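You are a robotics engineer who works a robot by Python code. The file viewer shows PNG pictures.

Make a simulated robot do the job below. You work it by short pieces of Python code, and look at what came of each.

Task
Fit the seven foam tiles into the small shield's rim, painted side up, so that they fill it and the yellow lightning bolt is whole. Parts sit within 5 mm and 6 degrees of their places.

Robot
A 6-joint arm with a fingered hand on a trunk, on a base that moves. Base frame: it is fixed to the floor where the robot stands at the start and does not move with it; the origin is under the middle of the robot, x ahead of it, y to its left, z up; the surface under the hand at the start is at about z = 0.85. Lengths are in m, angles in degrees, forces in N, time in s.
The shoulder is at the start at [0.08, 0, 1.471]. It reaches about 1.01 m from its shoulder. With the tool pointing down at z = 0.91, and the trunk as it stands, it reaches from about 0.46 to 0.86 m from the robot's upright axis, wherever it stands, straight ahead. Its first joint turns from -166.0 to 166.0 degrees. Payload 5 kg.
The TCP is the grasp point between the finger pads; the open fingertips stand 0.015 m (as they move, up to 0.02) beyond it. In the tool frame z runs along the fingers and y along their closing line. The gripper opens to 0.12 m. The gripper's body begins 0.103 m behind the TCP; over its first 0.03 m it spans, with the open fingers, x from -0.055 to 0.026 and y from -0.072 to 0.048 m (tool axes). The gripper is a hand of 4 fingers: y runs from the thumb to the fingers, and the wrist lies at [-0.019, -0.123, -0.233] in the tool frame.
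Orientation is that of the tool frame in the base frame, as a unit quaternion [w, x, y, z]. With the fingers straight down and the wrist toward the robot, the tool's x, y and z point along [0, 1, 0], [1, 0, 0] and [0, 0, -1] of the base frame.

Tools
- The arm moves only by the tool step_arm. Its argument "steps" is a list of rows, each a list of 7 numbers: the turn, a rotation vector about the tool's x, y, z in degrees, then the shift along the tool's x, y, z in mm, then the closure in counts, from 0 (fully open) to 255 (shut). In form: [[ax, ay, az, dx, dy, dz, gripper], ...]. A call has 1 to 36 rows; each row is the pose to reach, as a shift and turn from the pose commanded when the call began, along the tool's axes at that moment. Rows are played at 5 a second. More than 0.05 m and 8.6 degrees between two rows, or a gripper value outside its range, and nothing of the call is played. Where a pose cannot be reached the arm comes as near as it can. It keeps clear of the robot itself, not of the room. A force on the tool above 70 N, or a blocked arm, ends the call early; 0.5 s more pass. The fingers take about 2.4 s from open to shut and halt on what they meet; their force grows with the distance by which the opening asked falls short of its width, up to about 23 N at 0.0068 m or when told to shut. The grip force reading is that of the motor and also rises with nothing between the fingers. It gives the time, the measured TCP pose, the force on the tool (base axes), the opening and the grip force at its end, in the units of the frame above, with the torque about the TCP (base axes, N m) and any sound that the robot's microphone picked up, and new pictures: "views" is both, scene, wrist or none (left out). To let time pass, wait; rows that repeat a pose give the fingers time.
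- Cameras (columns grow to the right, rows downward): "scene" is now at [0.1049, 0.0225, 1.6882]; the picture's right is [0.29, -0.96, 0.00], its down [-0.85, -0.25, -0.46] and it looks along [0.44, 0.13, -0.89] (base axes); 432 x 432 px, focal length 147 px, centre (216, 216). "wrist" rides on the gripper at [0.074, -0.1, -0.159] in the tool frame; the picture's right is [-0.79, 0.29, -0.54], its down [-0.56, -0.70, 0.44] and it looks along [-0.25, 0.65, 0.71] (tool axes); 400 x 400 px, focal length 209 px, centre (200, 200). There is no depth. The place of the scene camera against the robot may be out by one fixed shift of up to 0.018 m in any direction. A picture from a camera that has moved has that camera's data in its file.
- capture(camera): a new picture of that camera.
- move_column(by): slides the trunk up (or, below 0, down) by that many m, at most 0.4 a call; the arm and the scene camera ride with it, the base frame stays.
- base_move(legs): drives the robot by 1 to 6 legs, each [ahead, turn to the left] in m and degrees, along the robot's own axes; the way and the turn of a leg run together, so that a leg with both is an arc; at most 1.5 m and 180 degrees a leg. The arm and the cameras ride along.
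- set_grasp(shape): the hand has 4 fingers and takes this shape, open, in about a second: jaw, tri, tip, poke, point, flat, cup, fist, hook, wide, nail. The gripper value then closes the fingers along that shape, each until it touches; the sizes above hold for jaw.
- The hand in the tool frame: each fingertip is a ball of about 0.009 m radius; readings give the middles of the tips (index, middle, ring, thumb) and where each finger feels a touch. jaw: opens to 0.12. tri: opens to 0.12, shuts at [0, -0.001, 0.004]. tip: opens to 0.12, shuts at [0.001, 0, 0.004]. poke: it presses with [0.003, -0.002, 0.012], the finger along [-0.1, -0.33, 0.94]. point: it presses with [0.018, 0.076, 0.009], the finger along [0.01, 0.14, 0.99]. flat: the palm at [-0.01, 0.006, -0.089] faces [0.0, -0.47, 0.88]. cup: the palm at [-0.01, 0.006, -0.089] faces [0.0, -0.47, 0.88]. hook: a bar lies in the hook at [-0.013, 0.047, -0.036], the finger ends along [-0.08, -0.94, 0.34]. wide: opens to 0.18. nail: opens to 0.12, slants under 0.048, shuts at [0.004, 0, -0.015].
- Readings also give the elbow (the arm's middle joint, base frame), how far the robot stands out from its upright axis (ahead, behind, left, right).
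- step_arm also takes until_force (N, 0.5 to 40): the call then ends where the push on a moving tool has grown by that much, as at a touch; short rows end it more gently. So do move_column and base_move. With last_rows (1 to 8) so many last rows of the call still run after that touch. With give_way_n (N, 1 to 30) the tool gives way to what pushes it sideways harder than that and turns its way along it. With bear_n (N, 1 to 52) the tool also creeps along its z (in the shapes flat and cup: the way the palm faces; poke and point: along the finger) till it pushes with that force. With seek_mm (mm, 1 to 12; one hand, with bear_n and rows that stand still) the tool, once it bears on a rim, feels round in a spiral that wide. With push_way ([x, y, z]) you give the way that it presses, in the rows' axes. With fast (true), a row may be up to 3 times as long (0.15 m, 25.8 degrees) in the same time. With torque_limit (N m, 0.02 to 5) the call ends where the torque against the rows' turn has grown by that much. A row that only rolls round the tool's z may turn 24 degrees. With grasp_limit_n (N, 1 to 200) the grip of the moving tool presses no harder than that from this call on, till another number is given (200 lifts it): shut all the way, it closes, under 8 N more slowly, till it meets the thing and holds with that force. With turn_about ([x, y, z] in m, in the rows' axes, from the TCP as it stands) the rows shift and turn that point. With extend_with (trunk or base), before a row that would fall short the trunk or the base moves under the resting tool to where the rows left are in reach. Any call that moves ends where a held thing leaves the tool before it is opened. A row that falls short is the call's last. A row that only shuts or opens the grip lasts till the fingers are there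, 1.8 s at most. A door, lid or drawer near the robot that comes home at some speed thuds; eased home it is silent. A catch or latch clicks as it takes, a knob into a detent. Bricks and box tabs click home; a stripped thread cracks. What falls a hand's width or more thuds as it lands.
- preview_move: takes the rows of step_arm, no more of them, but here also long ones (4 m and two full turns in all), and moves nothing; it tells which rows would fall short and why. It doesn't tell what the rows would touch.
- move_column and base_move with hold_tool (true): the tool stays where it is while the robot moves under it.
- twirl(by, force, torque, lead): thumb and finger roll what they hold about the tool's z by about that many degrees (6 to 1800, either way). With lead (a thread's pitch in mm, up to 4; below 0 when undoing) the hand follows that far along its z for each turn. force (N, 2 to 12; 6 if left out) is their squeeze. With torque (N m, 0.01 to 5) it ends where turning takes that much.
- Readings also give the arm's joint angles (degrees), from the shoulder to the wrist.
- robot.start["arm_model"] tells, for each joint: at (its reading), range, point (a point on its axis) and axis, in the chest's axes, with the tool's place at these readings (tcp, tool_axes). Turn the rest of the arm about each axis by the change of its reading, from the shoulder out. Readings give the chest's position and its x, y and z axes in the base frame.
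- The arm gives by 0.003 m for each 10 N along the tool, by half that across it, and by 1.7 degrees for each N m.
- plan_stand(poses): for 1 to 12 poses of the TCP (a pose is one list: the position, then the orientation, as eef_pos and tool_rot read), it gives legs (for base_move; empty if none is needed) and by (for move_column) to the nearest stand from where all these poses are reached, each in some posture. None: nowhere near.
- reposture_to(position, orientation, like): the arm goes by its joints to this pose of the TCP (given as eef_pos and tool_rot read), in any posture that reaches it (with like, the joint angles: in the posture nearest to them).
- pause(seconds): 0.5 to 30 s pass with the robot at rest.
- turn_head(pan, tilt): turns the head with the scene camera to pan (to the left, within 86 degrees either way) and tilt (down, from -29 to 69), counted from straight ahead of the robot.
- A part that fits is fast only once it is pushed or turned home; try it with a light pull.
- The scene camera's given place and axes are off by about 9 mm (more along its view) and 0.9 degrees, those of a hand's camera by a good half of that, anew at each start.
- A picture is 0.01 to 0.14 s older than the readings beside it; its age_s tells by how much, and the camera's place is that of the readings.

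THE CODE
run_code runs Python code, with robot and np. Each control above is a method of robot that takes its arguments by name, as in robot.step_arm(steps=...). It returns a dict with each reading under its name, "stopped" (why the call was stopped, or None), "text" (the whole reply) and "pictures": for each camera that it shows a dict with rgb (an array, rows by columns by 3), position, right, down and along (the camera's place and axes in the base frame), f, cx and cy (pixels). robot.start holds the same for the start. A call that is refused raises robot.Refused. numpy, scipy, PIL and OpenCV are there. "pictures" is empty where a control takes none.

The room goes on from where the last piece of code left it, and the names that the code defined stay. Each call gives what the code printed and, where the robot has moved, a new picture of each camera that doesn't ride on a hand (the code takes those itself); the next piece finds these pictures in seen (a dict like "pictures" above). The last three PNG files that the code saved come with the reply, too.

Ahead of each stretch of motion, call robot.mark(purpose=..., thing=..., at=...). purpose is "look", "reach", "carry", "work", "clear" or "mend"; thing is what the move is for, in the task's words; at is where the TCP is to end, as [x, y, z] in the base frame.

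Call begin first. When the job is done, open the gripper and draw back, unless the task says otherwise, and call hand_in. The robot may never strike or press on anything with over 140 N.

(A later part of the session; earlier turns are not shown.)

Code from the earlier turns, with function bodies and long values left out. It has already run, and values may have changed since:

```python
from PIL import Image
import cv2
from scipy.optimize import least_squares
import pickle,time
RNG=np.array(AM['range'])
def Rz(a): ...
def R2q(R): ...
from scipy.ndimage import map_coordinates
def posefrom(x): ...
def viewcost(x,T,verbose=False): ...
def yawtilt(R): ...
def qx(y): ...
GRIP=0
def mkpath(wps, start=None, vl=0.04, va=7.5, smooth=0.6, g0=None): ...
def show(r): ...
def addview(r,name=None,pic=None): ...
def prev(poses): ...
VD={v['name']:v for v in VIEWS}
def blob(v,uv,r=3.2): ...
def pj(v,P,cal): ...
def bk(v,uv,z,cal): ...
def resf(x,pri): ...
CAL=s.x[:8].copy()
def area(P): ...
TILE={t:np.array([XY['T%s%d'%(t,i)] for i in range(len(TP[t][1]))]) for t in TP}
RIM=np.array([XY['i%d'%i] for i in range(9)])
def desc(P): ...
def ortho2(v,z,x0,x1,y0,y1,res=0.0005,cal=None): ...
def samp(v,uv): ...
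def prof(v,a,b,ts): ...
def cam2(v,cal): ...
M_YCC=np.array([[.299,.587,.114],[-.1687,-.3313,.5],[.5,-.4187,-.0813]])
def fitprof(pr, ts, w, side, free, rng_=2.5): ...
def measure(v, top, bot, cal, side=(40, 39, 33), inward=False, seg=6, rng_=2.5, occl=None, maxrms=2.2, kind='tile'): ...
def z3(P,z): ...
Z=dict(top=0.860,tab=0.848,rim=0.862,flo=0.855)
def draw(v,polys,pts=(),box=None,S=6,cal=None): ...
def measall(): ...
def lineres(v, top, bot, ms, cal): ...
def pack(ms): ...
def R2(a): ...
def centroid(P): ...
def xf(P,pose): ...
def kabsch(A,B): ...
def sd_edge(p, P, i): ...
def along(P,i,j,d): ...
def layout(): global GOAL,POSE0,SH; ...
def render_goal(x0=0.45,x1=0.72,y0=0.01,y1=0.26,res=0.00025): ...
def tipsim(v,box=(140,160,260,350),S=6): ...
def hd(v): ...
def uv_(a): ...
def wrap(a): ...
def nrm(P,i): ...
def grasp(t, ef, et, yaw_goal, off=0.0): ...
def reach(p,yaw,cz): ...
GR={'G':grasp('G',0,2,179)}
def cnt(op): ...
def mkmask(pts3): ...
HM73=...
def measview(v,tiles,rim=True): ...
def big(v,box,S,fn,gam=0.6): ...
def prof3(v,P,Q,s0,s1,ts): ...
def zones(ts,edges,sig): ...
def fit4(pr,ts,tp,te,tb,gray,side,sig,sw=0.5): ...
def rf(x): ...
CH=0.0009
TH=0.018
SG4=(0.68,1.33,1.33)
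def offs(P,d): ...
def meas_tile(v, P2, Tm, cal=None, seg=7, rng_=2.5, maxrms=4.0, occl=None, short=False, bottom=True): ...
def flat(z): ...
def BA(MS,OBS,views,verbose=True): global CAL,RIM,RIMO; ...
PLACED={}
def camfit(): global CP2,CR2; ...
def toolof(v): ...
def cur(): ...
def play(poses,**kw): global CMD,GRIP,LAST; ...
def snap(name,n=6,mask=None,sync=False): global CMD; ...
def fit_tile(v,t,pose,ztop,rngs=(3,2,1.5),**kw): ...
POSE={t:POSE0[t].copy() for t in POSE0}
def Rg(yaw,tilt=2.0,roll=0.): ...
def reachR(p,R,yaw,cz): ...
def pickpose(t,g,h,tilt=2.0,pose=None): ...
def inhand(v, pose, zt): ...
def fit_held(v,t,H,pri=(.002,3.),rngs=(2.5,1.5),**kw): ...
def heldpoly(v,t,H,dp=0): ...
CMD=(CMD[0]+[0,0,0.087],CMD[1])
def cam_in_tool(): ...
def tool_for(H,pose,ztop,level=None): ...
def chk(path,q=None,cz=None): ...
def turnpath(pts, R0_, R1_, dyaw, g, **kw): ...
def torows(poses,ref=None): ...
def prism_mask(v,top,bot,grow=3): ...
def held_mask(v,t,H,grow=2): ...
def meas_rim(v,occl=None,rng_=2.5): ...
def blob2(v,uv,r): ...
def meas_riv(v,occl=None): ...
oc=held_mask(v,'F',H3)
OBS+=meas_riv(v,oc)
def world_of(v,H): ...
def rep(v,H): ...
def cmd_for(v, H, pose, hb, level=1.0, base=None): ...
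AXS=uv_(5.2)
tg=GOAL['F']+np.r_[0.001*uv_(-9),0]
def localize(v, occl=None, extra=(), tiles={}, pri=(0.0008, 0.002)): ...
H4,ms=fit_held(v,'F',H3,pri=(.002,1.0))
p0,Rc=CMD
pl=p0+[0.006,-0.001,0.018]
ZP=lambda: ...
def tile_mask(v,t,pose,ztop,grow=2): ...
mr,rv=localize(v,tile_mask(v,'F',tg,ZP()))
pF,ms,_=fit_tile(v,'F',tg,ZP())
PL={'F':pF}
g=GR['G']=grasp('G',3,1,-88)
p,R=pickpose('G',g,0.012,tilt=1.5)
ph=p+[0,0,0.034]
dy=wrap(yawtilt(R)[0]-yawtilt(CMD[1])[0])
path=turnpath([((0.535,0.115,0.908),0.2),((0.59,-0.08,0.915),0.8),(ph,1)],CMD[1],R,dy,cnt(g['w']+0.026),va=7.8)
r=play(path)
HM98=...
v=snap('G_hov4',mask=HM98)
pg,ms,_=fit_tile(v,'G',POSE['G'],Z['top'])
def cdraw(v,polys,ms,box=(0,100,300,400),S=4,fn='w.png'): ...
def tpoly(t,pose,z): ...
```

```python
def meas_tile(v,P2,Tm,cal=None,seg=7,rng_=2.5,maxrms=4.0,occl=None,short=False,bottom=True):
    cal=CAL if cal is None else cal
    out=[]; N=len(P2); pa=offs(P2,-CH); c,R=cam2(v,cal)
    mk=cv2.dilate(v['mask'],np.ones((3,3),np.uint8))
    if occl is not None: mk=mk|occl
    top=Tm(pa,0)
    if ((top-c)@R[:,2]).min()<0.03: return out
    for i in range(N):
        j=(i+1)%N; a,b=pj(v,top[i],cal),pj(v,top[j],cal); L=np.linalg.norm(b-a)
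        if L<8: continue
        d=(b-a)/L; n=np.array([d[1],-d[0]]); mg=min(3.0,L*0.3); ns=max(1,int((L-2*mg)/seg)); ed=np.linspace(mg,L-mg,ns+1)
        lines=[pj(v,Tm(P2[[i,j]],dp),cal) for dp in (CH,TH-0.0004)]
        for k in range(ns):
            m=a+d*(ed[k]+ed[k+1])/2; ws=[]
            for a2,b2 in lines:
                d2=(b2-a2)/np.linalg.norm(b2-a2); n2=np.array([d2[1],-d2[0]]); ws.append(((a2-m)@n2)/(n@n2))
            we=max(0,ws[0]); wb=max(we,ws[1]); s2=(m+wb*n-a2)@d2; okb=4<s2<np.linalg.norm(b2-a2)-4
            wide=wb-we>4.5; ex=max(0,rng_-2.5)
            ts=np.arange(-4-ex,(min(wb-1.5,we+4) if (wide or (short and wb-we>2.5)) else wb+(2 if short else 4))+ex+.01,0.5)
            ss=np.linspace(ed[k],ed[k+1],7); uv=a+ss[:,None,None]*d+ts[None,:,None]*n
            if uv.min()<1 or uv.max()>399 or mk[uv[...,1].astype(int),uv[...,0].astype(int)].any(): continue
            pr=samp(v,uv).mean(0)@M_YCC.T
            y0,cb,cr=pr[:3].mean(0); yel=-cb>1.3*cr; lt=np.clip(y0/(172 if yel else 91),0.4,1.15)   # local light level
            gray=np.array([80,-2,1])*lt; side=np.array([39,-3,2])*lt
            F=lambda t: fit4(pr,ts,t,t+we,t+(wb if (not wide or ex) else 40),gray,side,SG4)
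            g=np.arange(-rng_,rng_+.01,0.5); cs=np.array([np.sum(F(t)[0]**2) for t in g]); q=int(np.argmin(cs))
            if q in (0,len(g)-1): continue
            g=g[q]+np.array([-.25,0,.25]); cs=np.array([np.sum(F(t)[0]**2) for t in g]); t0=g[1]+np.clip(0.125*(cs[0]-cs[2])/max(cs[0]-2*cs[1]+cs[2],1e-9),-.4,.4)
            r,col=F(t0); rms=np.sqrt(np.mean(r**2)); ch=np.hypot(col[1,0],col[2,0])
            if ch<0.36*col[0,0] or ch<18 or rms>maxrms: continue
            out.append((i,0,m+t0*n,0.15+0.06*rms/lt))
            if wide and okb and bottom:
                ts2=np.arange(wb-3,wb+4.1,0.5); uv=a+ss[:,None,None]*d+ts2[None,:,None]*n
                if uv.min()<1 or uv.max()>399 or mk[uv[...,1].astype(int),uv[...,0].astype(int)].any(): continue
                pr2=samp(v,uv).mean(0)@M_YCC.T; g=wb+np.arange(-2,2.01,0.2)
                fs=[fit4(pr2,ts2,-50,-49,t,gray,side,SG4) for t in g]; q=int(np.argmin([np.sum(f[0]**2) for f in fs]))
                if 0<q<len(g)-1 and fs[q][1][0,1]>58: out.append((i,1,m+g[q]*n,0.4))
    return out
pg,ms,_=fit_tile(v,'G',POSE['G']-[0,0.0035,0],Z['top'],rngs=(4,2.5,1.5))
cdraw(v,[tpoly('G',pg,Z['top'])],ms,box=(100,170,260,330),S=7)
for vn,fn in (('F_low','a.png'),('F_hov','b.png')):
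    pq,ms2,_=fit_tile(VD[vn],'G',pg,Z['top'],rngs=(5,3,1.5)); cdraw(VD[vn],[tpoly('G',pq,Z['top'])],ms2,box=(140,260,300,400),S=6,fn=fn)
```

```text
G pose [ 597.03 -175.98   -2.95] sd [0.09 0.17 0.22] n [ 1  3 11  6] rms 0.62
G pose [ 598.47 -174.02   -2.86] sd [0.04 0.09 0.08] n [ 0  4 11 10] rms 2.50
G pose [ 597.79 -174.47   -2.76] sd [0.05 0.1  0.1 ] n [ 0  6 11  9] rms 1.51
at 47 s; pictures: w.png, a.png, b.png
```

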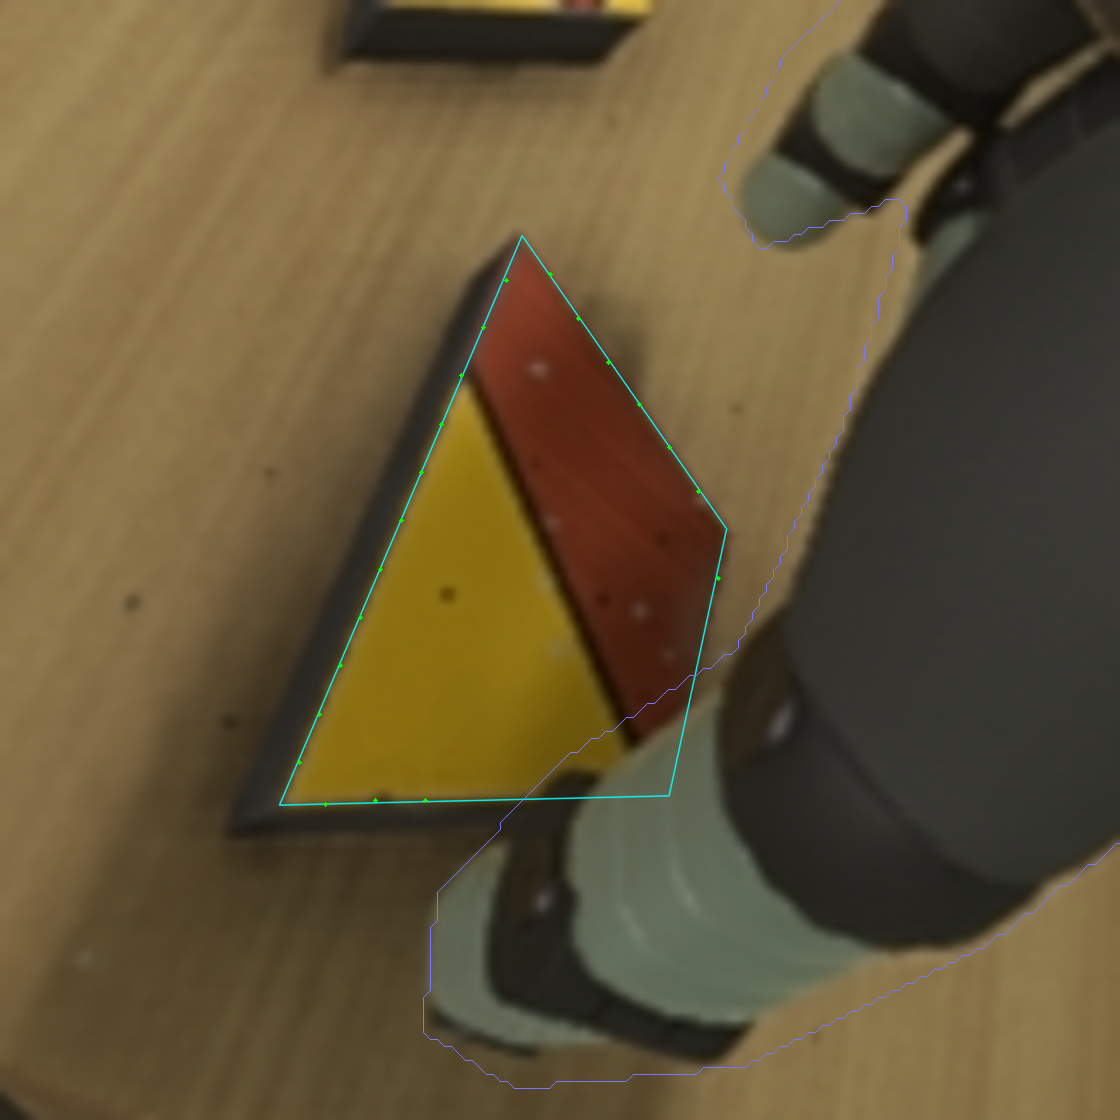

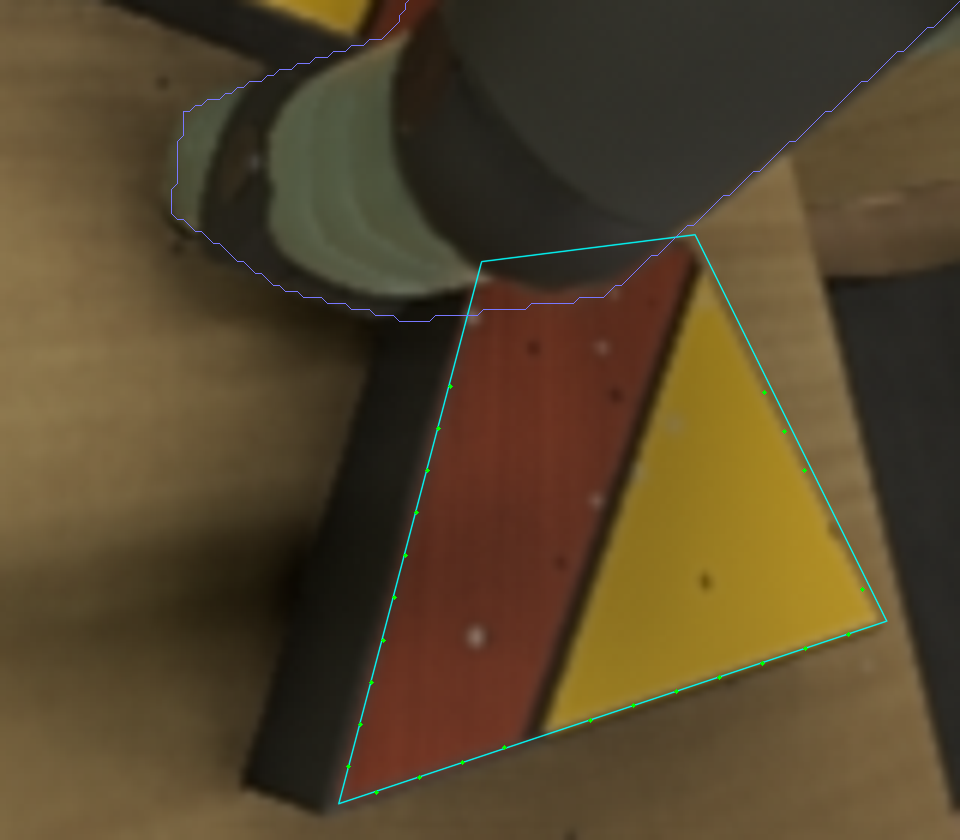

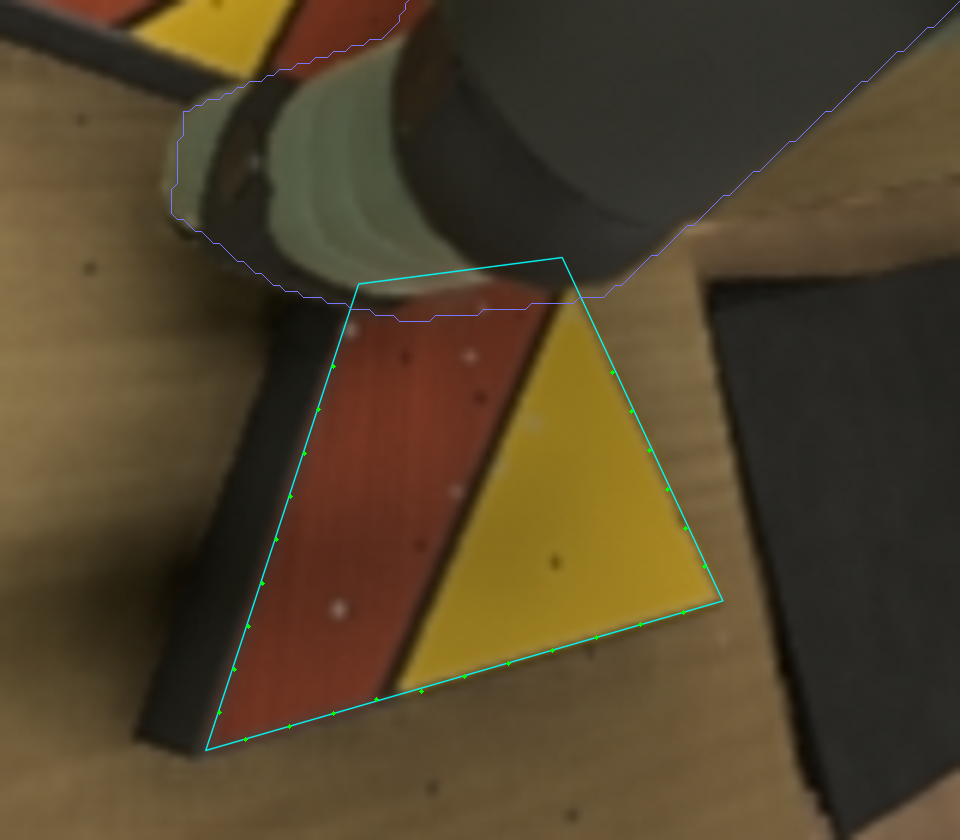

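```python
PLACED['Gt']=np.array([0.5975,-0.175,-2.9]); PLACED['Ff']=pF.copy()
SEEN={'start':'ACDF','L':'ABCE','M':'EG','R':'DEFG','G_hov':'DEFG','F_hov':['F','Gt'],'F_low':['F','Gt'],'G_hov3':['D','F','Gt'],'F_over':'E','F_in':'E','F_done':['E','Ff'],'G_hov4':['D','E','Gt']}
OCC={'F_over':oc,'F_in':held_mask(VD['F_in'],'F',H4),'F_done':tile_mask(VD['F_done'],'F',pF,ZP())}
RIMV=['start','L','M','F_over','F_in','F_done']
def remeasure(names,rg=2.5):
    global MEAS
    for vn in names:
        v=VD[vn]; out=[]
        for o in SEEN.get(vn,''):
            if len(o)==1: out+=[(vn,o,*m) for m in meas_tile(v,TILE[o],flat(Z['top']),rng_=rg)]
            else:
                P=TILE[o[0]]-centroid(TILE[o[0]]); zt=Z['top'] if o[1]=='t' else Z['flo']+Z['top']-Z['tab']
                out+=[(vn,o,*m) for m in meas_tile(v,P,lambda p,dp:z3(xf(p,PLACED[o]),zt-dp),rng_=rg,short=o[1]!='t',bottom=o[1]=='t',occl=OCT.get((vn,o)))]
        if vn in RIMV: out+=meas_rim(v,OCC.get(vn),rg)
        MEAS[vn]=out
MEAS={}; OCT={}
for vn in ('F_in','F_done'): OBS+=meas_riv(VD[vn],OCC[vn])
t0=time.time()
for rg in (3.5,2.0):
    remeasure(SEEN,rg); BV=[VD[n] for n in SEEN]; BA(sum(MEAS.values(),[]),OBS,BV)
print(time.time()-t0,PLACED); layout()
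for t in TILE: print(t,desc(TILE[t]))
print(desc(RIM)); print([(v['name'],np.round(v['dv']*1e3,1).tolist()) for v in BV])
```

```text
n 1334 cost 235.7 cal [-4.6 -1.4  3.  -1.6 -7.5 -5.6  3.1  0.9] sd [0.3 0.4 1.  0.9 1.1 1.1 1.7 0.9]
{'top': 0.8694, 'tab': 0.8506, 'rim': 0.869, 'flo': 0.8622, 'riv': 0.8703, 'scr': 0.8665} [1.  1.  1.  1.  1.  1.1]
[('G_hov3', [0.3, -1.1, -0.2, -0.5, 1.4, -0.9]), ('F_over', [-0.2, -0.7, -0.3, -3.8, 2.4, 5.8]), ('F_in', [-0.4, 0.1, -0.8, -1.2, 0.4, -1.4]), ('F_done', [0.9, 0.5, 0.0, 2.9, -2.4, -4.2]), ('G_hov4', [-0.2, 0.1, 0.2, 1.2, -0.1, 0.3])]
n 1373 cost 161.8 cal [-4.6 -1.3  3.  -1.9 -7.7 -5.4  2.8  0.9] sd [0.3 0.4 0.9 0.9 1.1 1.1 1.7 0.9]
{'top': 0.8695, 'tab': 0.8506, 'rim': 0.869, 'flo': 0.8623, 'riv': 0.8702, 'scr': 0.8665} [1.  1.  1.  1.  1.  1.1]
[('G_hov3', [0.3, -1.2, -0.2, -0.7, 1.3, -0.6]), ('F_over', [-0.2, -0.8, -0.3, -3.8, 2.4, 5.9]), ('F_in', [-0.4, 0.1, -0.7, -1.2, 0.5, -1.3]), ('F_done', [0.9, 0.4, 0.1, 3.0, -2.4, -4.2]), ('G_hov4', [-0.2, 0.2, 0.1, 1.4, -0.4, 0.4])]
60.935035943984985 {'Gt': array([ 0.5971811 , -0.17520956, -2.87445475]), 'Ff': array([   0.50095218,    0.14645104, -148.51997343])}
gaps rim, tile [0.91394418 1.25363802]
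[('F1in4', 0.8), ('F1in5', 0.5), ('F2in5', 1.3), ('F2in6', 1.4), ('F3in6', 0.2), ('D3in6', 0.8), ('D4in6', 1.0), ('D4in7', 0.9), ('D0in7', 1.0), ('D2F3', 1.1), ('D3F3', 1.3), ('G0F3', 1.8), ('G1F3', 0.6), ('G0in3', 1.0), ('G3in3', 1.0), ('G1D1', 1.2), ('G2D1', 1.4), ('B3in7', 0.8), ('B0in7', 1.1), ('D0B2', 1.4), ('D1B2', 0.9), ('B1E3', 1.3), ('B2E3', 1.2), ('G2E2', 1.2), ('G3E2', 1.4), ('E2in3', 1.3), ('E1in2', 0.7), ('E0in2', 0.8), ('A0in8', 0.9), ('A1in8', 0.8), ('A1in0', 1.2), ('A2in0', 0.6), ('B0A3', 1.4), ('B1A3', 0.9), ('E4A3', 1.3), ('C0in2', 0.7), ('C1in2', 1.0), ('C0in1', 1.2), ('C4in1', 0.8), ('C1E4', 1.5), ('C2E4', 1.2), ('C2A2', 1.2), ('C3A2', 1.2)]
F [ 0.6812 -0.1477  0.    ] [   0.4998    0.1465 -149.1917]
D [ 0.5685 -0.0433  0.    ] [ 0.5439  0.1769 -1.5376]
G [ 0.5453 -0.1641  0.    ] [   0.5545    0.1066 -169.1075]
B [0.4961 0.4316 0.    ] [ 0.5995  0.1839 -7.2225]
E [ 0.4401 -0.0463  0.    ] [   0.6049    0.1005 -110.2927]
A [0.6324 0.4403 0.    ] [  0.6495   0.1728 120.3994]
C [0.6435 0.3263 0.    ] [   0.6515    0.0988 -106.8059]
A area 4105 len [ 56.3  65.4  48.9 101. ] ang [ 65.4 111.3 107.9  75.5]
B area 3796 len [84.2 56.8 61.3 51.8] ang [ 88.5  67.7 111.6  92.3]
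C area 2319 len [14.4 66.7 45.6  6.8 81.9] ang [110.1  94.8 104.4 118.2 112.5]
D area 3640 len [59.8 58.2 72.8 25.  29.8] ang [ 88.  114.   65.8 112.9 159.3]
E area 4832 len [42.4 11.2 97.  56.4 84.4] ang [ 86.9 149.8 123.6  67.7 111.9]
F area 3858 len [ 82.9  39.1  46.1 121.3] ang [ 39.  125.8 129.8  65.5]
G area 3726 len [43.8 58.3 97.4 60.3] ang [121.6 112.2  66.3  60. ]
area 27591 len [78.1 76.8 59.3 83.3 72.6 40.5 72.8 83.2 59.5] ang [110.8 159.4 111.1 153.4 158.8 127.2 127.1 159.1 153.2]
[('start', [0.2, 0.1, 0.2, 1.0, 0.3, 0.0]), ('L', [0.0, 0.0, -0.5, -0.2, -0.1, 0.3]), ('M', [-0.6, 0.0, -0.6, 0.5, -2.1, 0.3]), ('R', [0.2, 0.1, 0.4, -1.2, -1.4, 0.1]), ('G_hov', [0.1, -0.0, 0.0, 2.0, -0.1, -0.6]), ('F_hov', [-0.1, 0.2, 0.3, -0.8, 0.7, 0.5]), ('F_low', [-0.2, 0.7, 1.1, -0.1, 0.7, -1.0]), ('G_hov3', [0.3, -1.2, -0.2, -0.7, 1.3, -0.6]), ('F_over', [-0.2, -0.8, -0.3, -3.8, 2.4, 5.9]), ('F_in', [-0.4, 0.1, -0.7, -1.2, 0.5, -1.3]), ('F_done', [0.9, 0.4, 0.1, 3.0, -2.4, -4.2]), ('G_hov4', [-0.2, 0.2, 0.1, 1.4, -0.4, 0.4])]
at 47 s; pictures: none, as the robot has not moved
```

```python
RB=0.0083; TIPM=np.array([0.0005,-0.0005,0.0045]); PL['F']=PLACED['Ff'].copy()
POSE.update({t:POSE0[t].copy() for t in 'ABCDE'}); POSE['G']=PLACED['Gt'].copy()
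def true_tool(v):
    c,R=cam2(v,CAL); cp,cR=cam_in_tool(); tR=R@cR.T; return c-tR@cp,tR
def cmd_off(v): return true_tool(v)[0]-v['cmd'][0]
def close_rows(p,R,g,short=0.0026):
    c1=cnt(g['w']+2*RB-0.018-short); n=max(2,int(np.ceil((c1-GRIP)/22)))
    return [(p,R,GRIP+(c1-GRIP)*(k+1)/n) for k in range(n)]
g=GR['G']=grasp('G',3,1,-88); print(g,cmd_off(v))
p,R=pickpose('G',g,0.0128,tilt=1.5); p=p-cmd_off(v)
r=play(mkpath([(p,R,GRIP)],vl=0.012))
assert np.linalg.norm(r['wrist_force'])<2.5 and not r.get('touch')
r=play(close_rows(p,R,g)); print(r['fingertips'],r.get('touch'))
v=snap('G_grip2',mask=HM73)
pg,ms,_=fit_tile(v,'G',POSE['G'],Z['top'],rngs=(4,2.5,1.5)); fit_tile(v,'D',POSE['D'],Z['top']); print(POSE['G'],POSE['D'])
cdraw(v,[tpoly('G',pg,Z['top'])],ms,box=(100,150,270,330),S=6)
```

```text
{'c': array([ 0.00354811, -0.00160205]), 'a': np.float64(81.10748904210413), 'w': np.float64(0.07204903362990003), 'info': 'fric -27 27 margins [29.1 31.3] [35.6 22.8]'} [0.00023904 0.00077811 0.00127959]
{'stopped': None, 'clock': 48.0, 'eef_pos': [0.6004, -0.176, 0.872], 'wrist_force': [0.1, 0.1, 0.3], 'opening': 0.1028, 'finger_force': 0.0, 'joint angles': [31.0, 46.4, 0.0, 13.6, 37.3, -77.3, -123.3]} yaw/tilt [np.float64(78.1), array([ 1.3, -0.7])]
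{'stopped': None, 'clock': 50.5, 'eef_pos': [0.6003, -0.1759, 0.8718], 'wrist_force': [0.1, 0.5, -0.3], 'opening': 0.0679, 'finger_force': 0.0, 'joint angles': [30.9, 46.3, 0.0, 13.7, 37.3, -77.3, -123.2]} yaw/tilt [np.float64(77.9), array([ 1.3, -0.7])]
[[0.0, 0.0428, 0.0054], [-0.0107, -0.004, -0.0563], [-0.0339, -0.0085, -0.0642], [-0.0001, -0.0439, 0.0037]] None
G_grip2 picture-cmd [-1.9   1.18  4.49] [-0.06 -0.24 -0.2 ] reading-cmd [-0.67  1.59  5.13] [-0.16 -0.4  -0.3 ]
few G 0
D pose [566.8  -43.93  -0.08] sd [0.21 0.24 0.46] n [1 3 4 1 1] rms 0.78
[ 0.5971811  -0.17520956 -2.87445475] [ 0.56854855 -0.04328512  0.        ]
at 51 s; pictures: scene, w.png
```

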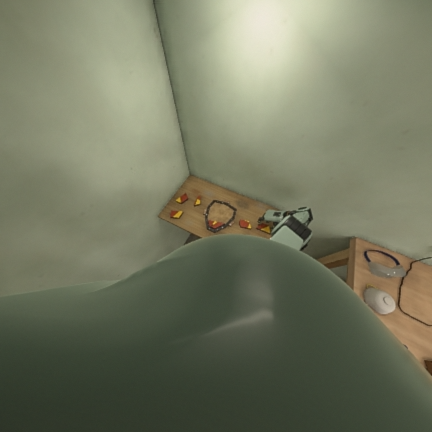

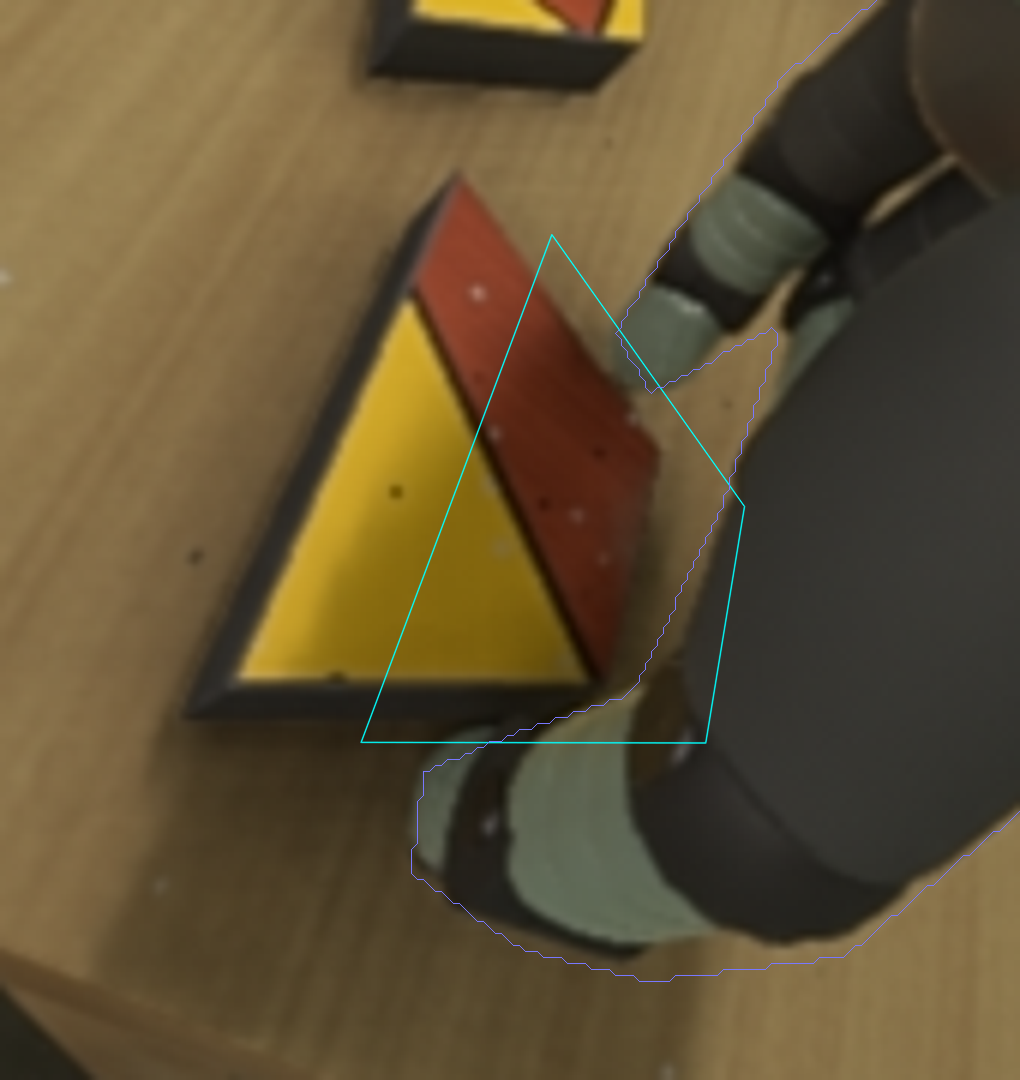

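```python
k=kabsch(SH['G'][[3,2,1,0]],np.array([bk(v,np.array(uv)/6+[100,150],Z['top'],CAL)[:2] for uv in ((460,175),(238,680),(603,685),(660,457))]))
pg,ms,_=fit_tile(v,'G',k,Z['top']); POSE['G']=pg+[0.001,0,0]
g=GR['D']=grasp('D',3,1,118); print(g)
p,R=pickpose('D',g,0.0115,tilt=1.5); ph=p+[0,0,0.034]; dy=wrap(yawtilt(R)[0]-yawtilt(CMD[1])[0]); print(p,dy)
path=turnpath([(CMD[0]+[0,0,0.03],0,0.015,GRIP-8),(ph,1)],CMD[1],R,dy,cnt(g['w']+0.024),va=7.8); chk(path+[(p,R,0)]); prev(path+[(p,R,GRIP)])
```

```text
G pose [ 578.68 -171.73   -2.01] sd [0.06 0.11 0.15] n [ 3  5 12  4] rms 0.71
{'c': array([-0.00068506,  0.00140815]), 'a': np.float64(119.5375503254526), 'w': np.float64(0.0660502608230194), 'info': 'fric 0 1 margins [13.2 11.8] [16.7 41.5]'}
[ 0.56811016 -0.0412981   0.86665282] 41.30451603004565
[[   0.601   -0.177    0.873   78.      12.      37.     -77.    -124.       1.   ]
 [   0.601   -0.177    0.885   78.       2.     113.    -115.    -172.    1343.6  ]
 [   0.599   -0.168    0.895   81.       2.     109.    -115.    -172.    1312.1  ]
 [   0.594   -0.147    0.897   87.       2.     104.    -115.    -172.    1274.1  ]
 [   0.588   -0.122    0.898   95.       2.      98.    -115.    -172.    1235.   ]
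 [   0.582   -0.097    0.899  103.       2.      90.    -115.    -172.    1191.1  ]
 [   0.576   -0.073    0.9    110.       2.      80.    -115.    -172.    1143.9  ]
 [   0.57    -0.051    0.9    117.       2.      71.    -112.    -172.    1099.2  ]
 [   0.568   -0.041    0.901  120.       2.      62.    -107.    -172.    1073.7  ]
 [   0.568   -0.041    0.867  120.       2.      56.     -99.    -172.    1104.   ]]
10 every row is in reach
fingertips at the last pose, as now bent (base frame): [[0.548, -0.003, 0.867], [0.581, -0.04, 0.927], [0.602, -0.033, 0.936], [0.59, -0.079, 0.867]]
at 51 s; pictures: scene
```

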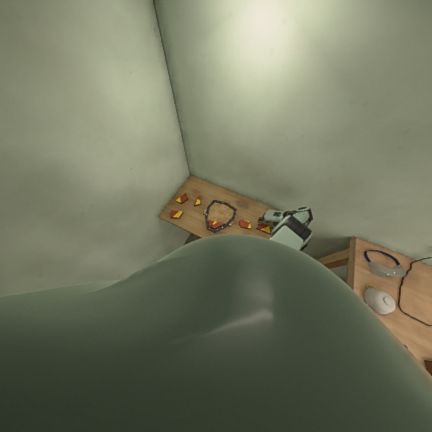

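```python
RNG[3,0]=12
chk(path[2:]+[(p,R,0)],q=np.array([30,38,0,36,36,-89,-114.]))
robot.mark(purpose='reach',thing='foam tile D (left of third row)',at=p.tolist())
r=play(path); print(r['fingertips'])
v=snap('D_hov',mask=HM98)
pd,ms,_=fit_tile(v,'D',POSE['D'],Z['top']); print(POSE['D'])
pf_,ms2,_=fit_tile(v,'F',PL['F'],ZP(),short=True,bottom=False); print(PL['F'])
cdraw(v,[tpoly('D',pd,Z['top']),tpoly('F',PL['F'],ZP()),z3(RIM,Z['rim'])],ms,box=(0,0,300,400),S=3)
```

```text
[[   0.599   -0.168    0.895   81.      33.      36.     -88.    -117.       0.   ]
 [   0.594   -0.147    0.897   87.      36.      34.     -92.    -120.       0.   ]
 [   0.588   -0.122    0.898   95.      38.      33.     -95.    -123.       0.   ]
 [   0.582   -0.097    0.899  103.      39.      31.     -98.    -126.       0.   ]
 [   0.576   -0.073    0.9    110.      41.      30.    -101.    -129.       0.   ]
 [   0.57    -0.051    0.9    117.      42.      28.    -103.    -132.       0.   ]
 [   0.568   -0.041    0.901  120.      42.      28.    -104.    -134.       0.   ]
 [   0.568   -0.041    0.867  120.      25.      27.     -94.    -139.       0.1  ]]
{'stopped': None, 'clock': 52.8, 'eef_pos': [0.5683, -0.0388, 0.9046], 'wrist_force': [-0.1, -0.2, -0.2], 'opening': 0.0883, 'finger_force': 0.1, 'joint angles': [14.2, 33.7, 0.0, 44.9, 28.0, -105.1, -132.6]} yaw/tilt [np.float64(119.3), array([1.4, 0.2])]
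[[0.0001, 0.0528, 0.0048], [-0.0107, -0.004, -0.0563], [-0.0339, -0.0085, -0.0642], [-0.0003, -0.0551, 0.0036]]
D_hov picture-cmd [-0.89  1.77  3.38] [ 0.   -0.35 -0.19] reading-cmd [0.19 2.5  3.95] [ 0.05 -0.5  -0.22]
D pose [569.02 -44.38  -0.62] sd [0.1  0.14 0.23] n [0 5 8 2 1] rms 0.61
[ 0.56854855 -0.04328512  0.        ]
few F 1
[   0.50095218    0.14645104 -148.51997343]
at 53 s; pictures: scene, w.png
```

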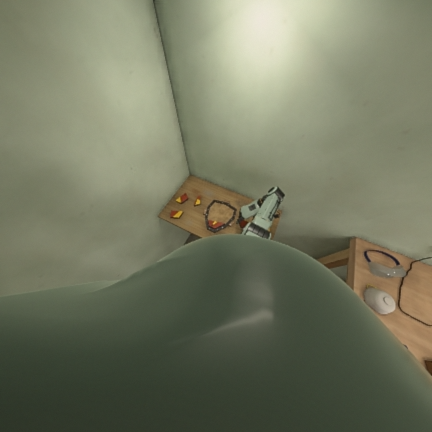

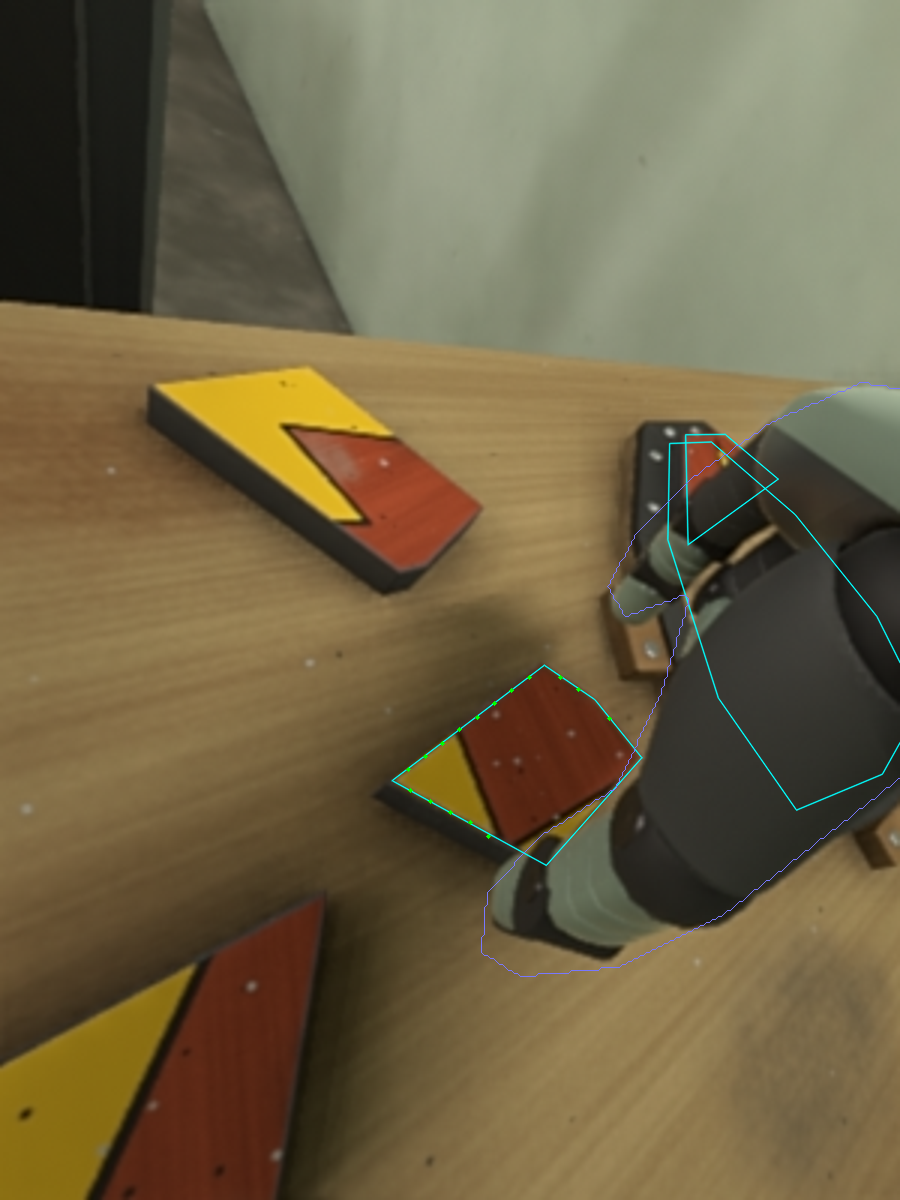

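```python
def resync(v):
    global CMD
    tp,tR=toolof(v); CMD=((tp+v['tp'])/2,CMD[1]); v['cmd']=CMD
resync(v)
v['dv'][:3]=np.r_[POSE['D'][:2]-pd[:2],0]
p,R=pickpose('D',g,0.0118,tilt=1.5); p=p-np.r_[cmd_off(v)[:2],0]; print(cmd_off(v),p)
r=play(mkpath([(p,R,GRIP)],vl=0.012))
assert np.linalg.norm(r['wrist_force'])<2.5 and not r.get('touch') and r['eef_pos'][2]<0.869
r=play(close_rows(p,R,g,0.0018),grasp_limit_n=3); print(r['fingertips'],r.get('touch'))
v=snap('D_grip',mask=HM73)
pd,ms,_=fit_tile(v,'D',POSE['D'],Z['top'],rngs=(4,2.5,1.5)); fit_tile(v,'E',POSE['E'],Z['top']); print(POSE['D'],POSE['E'])
cdraw(v,[tpoly('D',pd,Z['top'])],ms,box=(100,150,270,330),S=6)
```

```text
[-0.00101815  0.00072472 -0.00028173] [ 0.56912831 -0.04202282  0.86695282]
{'stopped': None, 'clock': 54.2, 'eef_pos': [0.5696, -0.0434, 0.8685], 'wrist_force': [0.1, -0.5, 0.3], 'opening': 0.0884, 'finger_force': 0.0, 'joint angles': [14.5, 40.2, 0.0, 26.0, 27.0, -94.2, -138.7]} yaw/tilt [np.float64(119.2), array([1.5, 0.3])]
{'stopped': None, 'clock': 56.3, 'eef_pos': [0.5695, -0.0436, 0.8682], 'wrist_force': [-0.2, 0.3, -0.4], 'opening': 0.0629, 'finger_force': 2.0, 'joint angles': [14.5, 40.2, 0.0, 26.0, 27.0, -94.1, -138.7]} yaw/tilt [np.float64(119.2), array([1.5, 0.3])]
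[[0.0005, 0.0406, 0.0047], [-0.0112, -0.0039, -0.0622], [-0.0326, -0.0081, -0.0715], [-0.0005, -0.0424, 0.0043]] [[0.0, 0.0317, 0.0052], None, None, [-0.0002, -0.0337, 0.0038]]
D_grip picture-cmd [ 1.38 -1.75  0.66] [ 0.03 -0.39 -0.28] reading-cmd [ 0.37 -1.58  1.25] [ 0.16 -0.47 -0.36]
D pose [570.83 -43.08  -0.49] sd [0.44 3.98 0.26] n [0 0 8 0 0] rms 0.69
E pose [441.33 -47.1   -0.16] sd [0.12 0.1  0.17] n [ 2  1 14  6  9] rms 1.22
[ 0.56854855 -0.04328512  0.        ] [ 0.44011829 -0.04632575  0.        ]
at 56 s; pictures: scene, w.png
```

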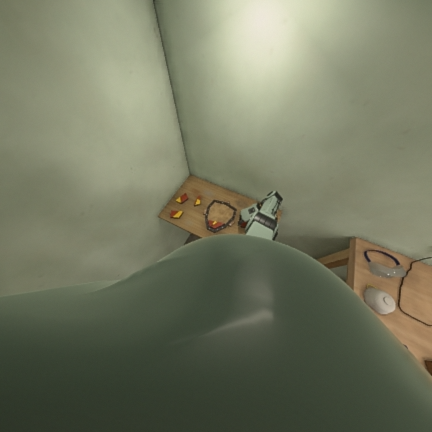

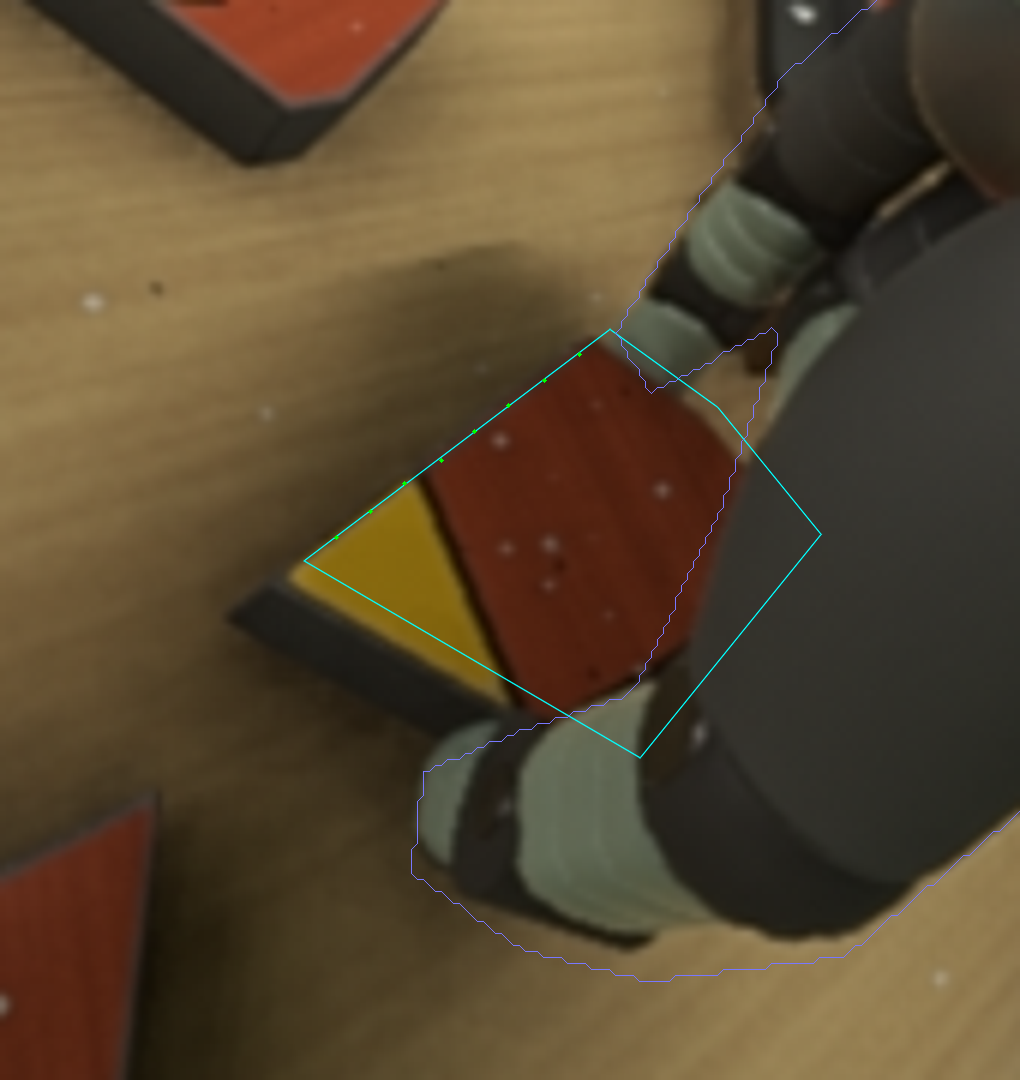

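```python
def paintmap(v):
    y=v['rgb'].astype(float)@M_YCC.T; ch=np.hypot(y[...,1],y[...,2])/(y[...,0]+8)
    return np.clip((ch-0.36)/0.06,-1,1)*(1-v['mask'])
def coarse(v,t,pose,ztop,r=0.007,ra=3,occl=None):
    pm=paintmap(v)*(1 if occl is None else 1-occl); P=offs(SH[t],-CH); pts=[]; sg=[]
    for d in (0.001,0.0022):
        for s_,Q in ((1,offs(P,-d)),(-1,offs(P,d))):
            for i in range(len(Q)):
                n=max(2,int(np.linalg.norm(Q[i]-Q[i-1])/0.002)); pts.append(np.linspace(Q[i-1],Q[i],n,endpoint=False)); sg+=[s_]*n
    pts=np.concatenate(pts); sg=np.array(sg); best=(-1e9,None); gs=np.arange(-r,r+1e-6,0.001); D=np.stack(np.meshgrid(gs,gs),-1).reshape(-1,2)
    for a in np.arange(-ra,ra+.1,1.):
        W=xf(pts,pose+[0,0,a])[None]+D[:,None]; uv=pj(v,np.concatenate([W,np.full(W.shape[:2]+(1,),ztop)],-1),CAL)
        sc=(map_coordinates(pm,[uv[...,1]-.5,uv[...,0]-.5],order=1)*sg).sum(1)-2e5*(D**2).sum(1)*0.2-0.3*a*a; i=np.argmax(sc)
        if sc[i]>best[0]: best=(sc[i],pose+np.r_[D[i],a])
    return best[1]
def localize_tiles(v,tiles,pri=(.0008,.003)):
    for rg in (3.0,1.5):
        M={t:meas_tile(v,SH[t],lambda p,dp:z3(xf(p,ps_),z_-dp),rng_=rg,bottom=False) for t,(ps_,z_) in tiles.items()}
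        def f(x):
            v['dv']=x
            return np.concatenate([x/([pri[0]]*3+[pri[1]]*3)]+[lineres(v,tpoly(t,*tiles[t]),tpoly(t,*tiles[t]),pack(m),CAL)/1.5 for t,m in M.items() if m])
        s=least_squares(f,v['dv'].copy(),x_scale=1e-3,loss='soft_l1',f_scale=1.5); v['dv']=s.x.copy()
    print('dv',np.round(s.x*1e3,2),{t:len(m) for t,m in M.items()},'rms %.2f'%np.sqrt(np.mean(s.fun**2)))
localize_tiles(v,{'E':(POSE['E'],Z['top'])})
pd,ms,_=fit_tile(v,'D',coarse(v,'D',POSE['D'],Z['top']),Z['top']); HAND=inhand(v,pd,Z['top']); resync(v)
cdraw(v,[tpoly('D',pd,Z['top'])],ms,box=(100,150,270,330),S=5,fn='a.png')
ph,Rh=tool_for(HAND,GOAL['D']+np.r_[0.004*AXS+[0,-0.002],0],Z['flo']+TH+0.026); ph=ph-cmd_off(v); print(ph,yawtilt(Rh))
robot.mark(purpose='carry',thing='foam tile D (left of third row)',at=(ph-[0.004,0,0.023]).tolist())
dy=wrap(yawtilt(Rh)[0]-yawtilt(CMD[1])[0])
path=turnpath([(CMD[0]+[0,0.003,0.032],0,0.014),(np.r_[CMD[0][:2]*0.75+ph[:2]*0.25,0.912],0.25,0.03),(ph,1,0.035)],CMD[1],Rh,dy,GRIP); chk(path); prev(path)
```

```text
dv [-0.15 -0.06  0.52  2.05  0.49 -0.37] {'E': 32} rms 0.30
D pose [570.71 -46.33  -0.34] sd [0.11 0.13 0.23] n [0 5 8 0 0] rms 0.32
[0.54728444 0.17794392 0.90472524] (np.float64(118.13059334694056), array([1.438171  , 0.36841924]))
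[[   0.57    -0.043    0.873  120.      28.      27.     -96.    -138.       0.   ]
 [   0.57    -0.042    0.884  120.      34.      27.     -99.    -136.       0.   ]
 [   0.57    -0.037    0.896  120.      40.      28.    -103.    -134.       0.   ]
 [   0.568   -0.018    0.905  119.      46.      29.    -105.    -130.       0.   ]
 [   0.565    0.009    0.91   119.      51.      30.    -106.    -127.       0.   ]
 [   0.561    0.04     0.911  119.      54.      32.    -105.    -123.       0.   ]
 [   0.558    0.073    0.909  119.      56.      33.    -104.    -120.       0.   ]
 [   0.555    0.106    0.908  119.      57.      34.    -102.    -117.       0.   ]
 [   0.551    0.138    0.906  118.      58.      35.    -100.    -114.       0.   ]
 [   0.549    0.165    0.905  118.      58.      36.     -98.    -111.       0.   ]
 [   0.547    0.178    0.905  118.      58.      36.     -97.    -110.       0.   ]]
11 every row is in reach
fingertips at the last pose, as now bent (base frame): [[0.529, 0.214, 0.9], [0.56, 0.178, 0.966], [0.581, 0.185, 0.975], [0.568, 0.14, 0.899]]
at 56 s; pictures: scene, a.png
```

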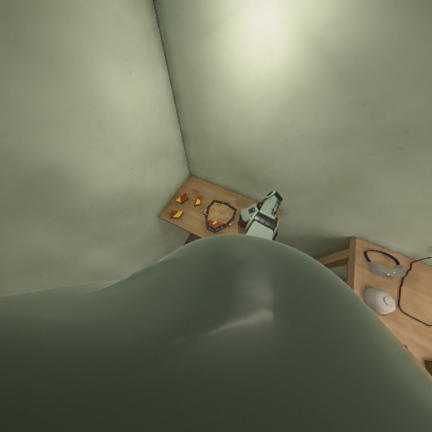

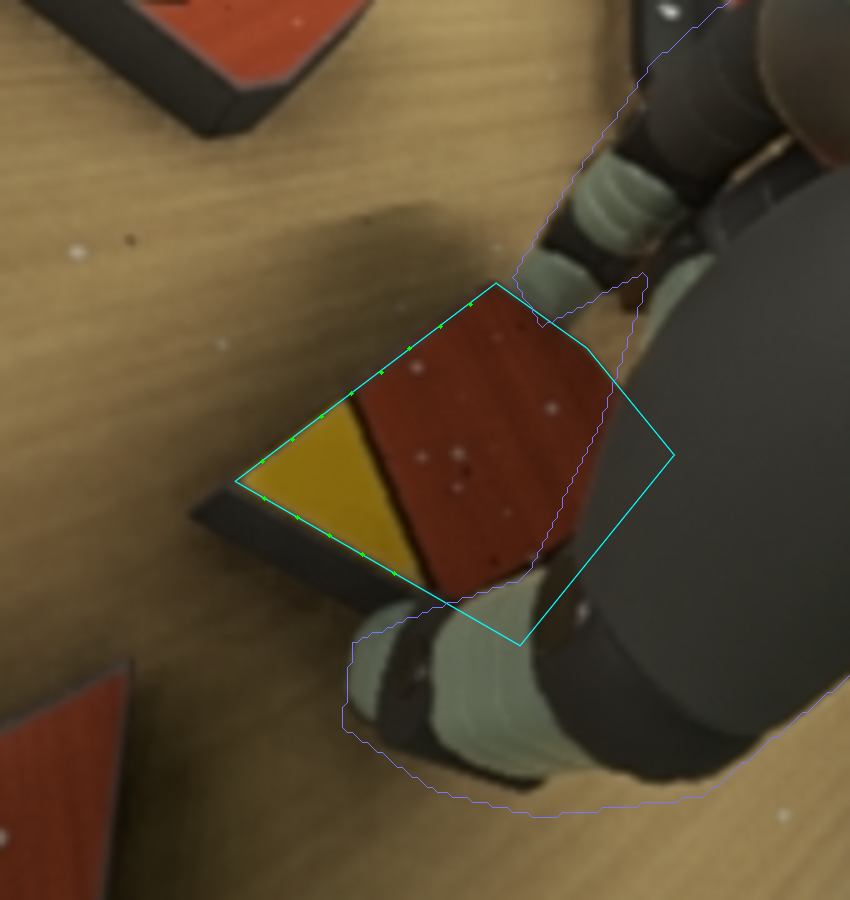

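```python
r=play(path); print(r.get('touch'))
v=snap('D_over',mask=HM73)
H,ms=fit_held(v,'D',HAND,pri=(.002,1.5),rngs=(3.5,2,1.5))
hm=held_mask(v,'D',H); fm=tile_mask(v,'F',PL['F'],ZP())
mr,rv=localize(v,hm|fm,pri=(.0008,.003)); rep(v,H); print(GOAL['D'])
pf_,ms2,_=fit_tile(v,'F',PL['F'],ZP(),short=True,occl=hm); print(PL['F'])
cdraw(v,[heldpoly(v,'D',H),tpoly('F',pf_,ZP()),z3(RIM,Z['rim'])],ms+ms2+[m[2:] for m in mr],box=(0,130,270,400),S=5)
```

```text
{'stopped': None, 'clock': 59.2, 'eef_pos': [0.5468, 0.1773, 0.9036], 'wrist_force': [0.2, -0.3, -0.8], 'opening': 0.0633, 'finger_force': 1.0, 'joint angles': [-7.6, 25.9, 0.0, 58.1, 35.9, -97.1, -110.0]} yaw/tilt [np.float64(117.9), array([1.1, 0.2])]
[[0.0004, 0.0321, 0.0043], None, None, [0.0002, -0.0339, 0.0042]]
D_over picture-cmd [-0.27 -1.29 -0.83] [-0.18 -0.33 -0.41] reading-cmd [-0.48 -0.64 -1.13] [-0.3  -0.2  -0.25]
held shift [-0.2  -0.5  -0.01  0.22 -0.29 -0.45] n [0 5 8 0 0] rms 0.60
dv [ 2.06  1.18  0.78  5.24 -9.13 -3.45] n 26 26 6 rms 1.11
tile at [547.64 174.07 905.25] yaw -1.85 normal [-0.4   0.21] bottom over floor 24.9
[ 0.54394483  0.17692216 -1.53755033]
F pose [ 500.42  147.36 -148.12] sd [0.1  0.11 0.16] n [10  4  4  5] rms 0.90
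[   0.50095218    0.14645104 -148.51997343]
at 59 s; pictures: scene, w.png
```

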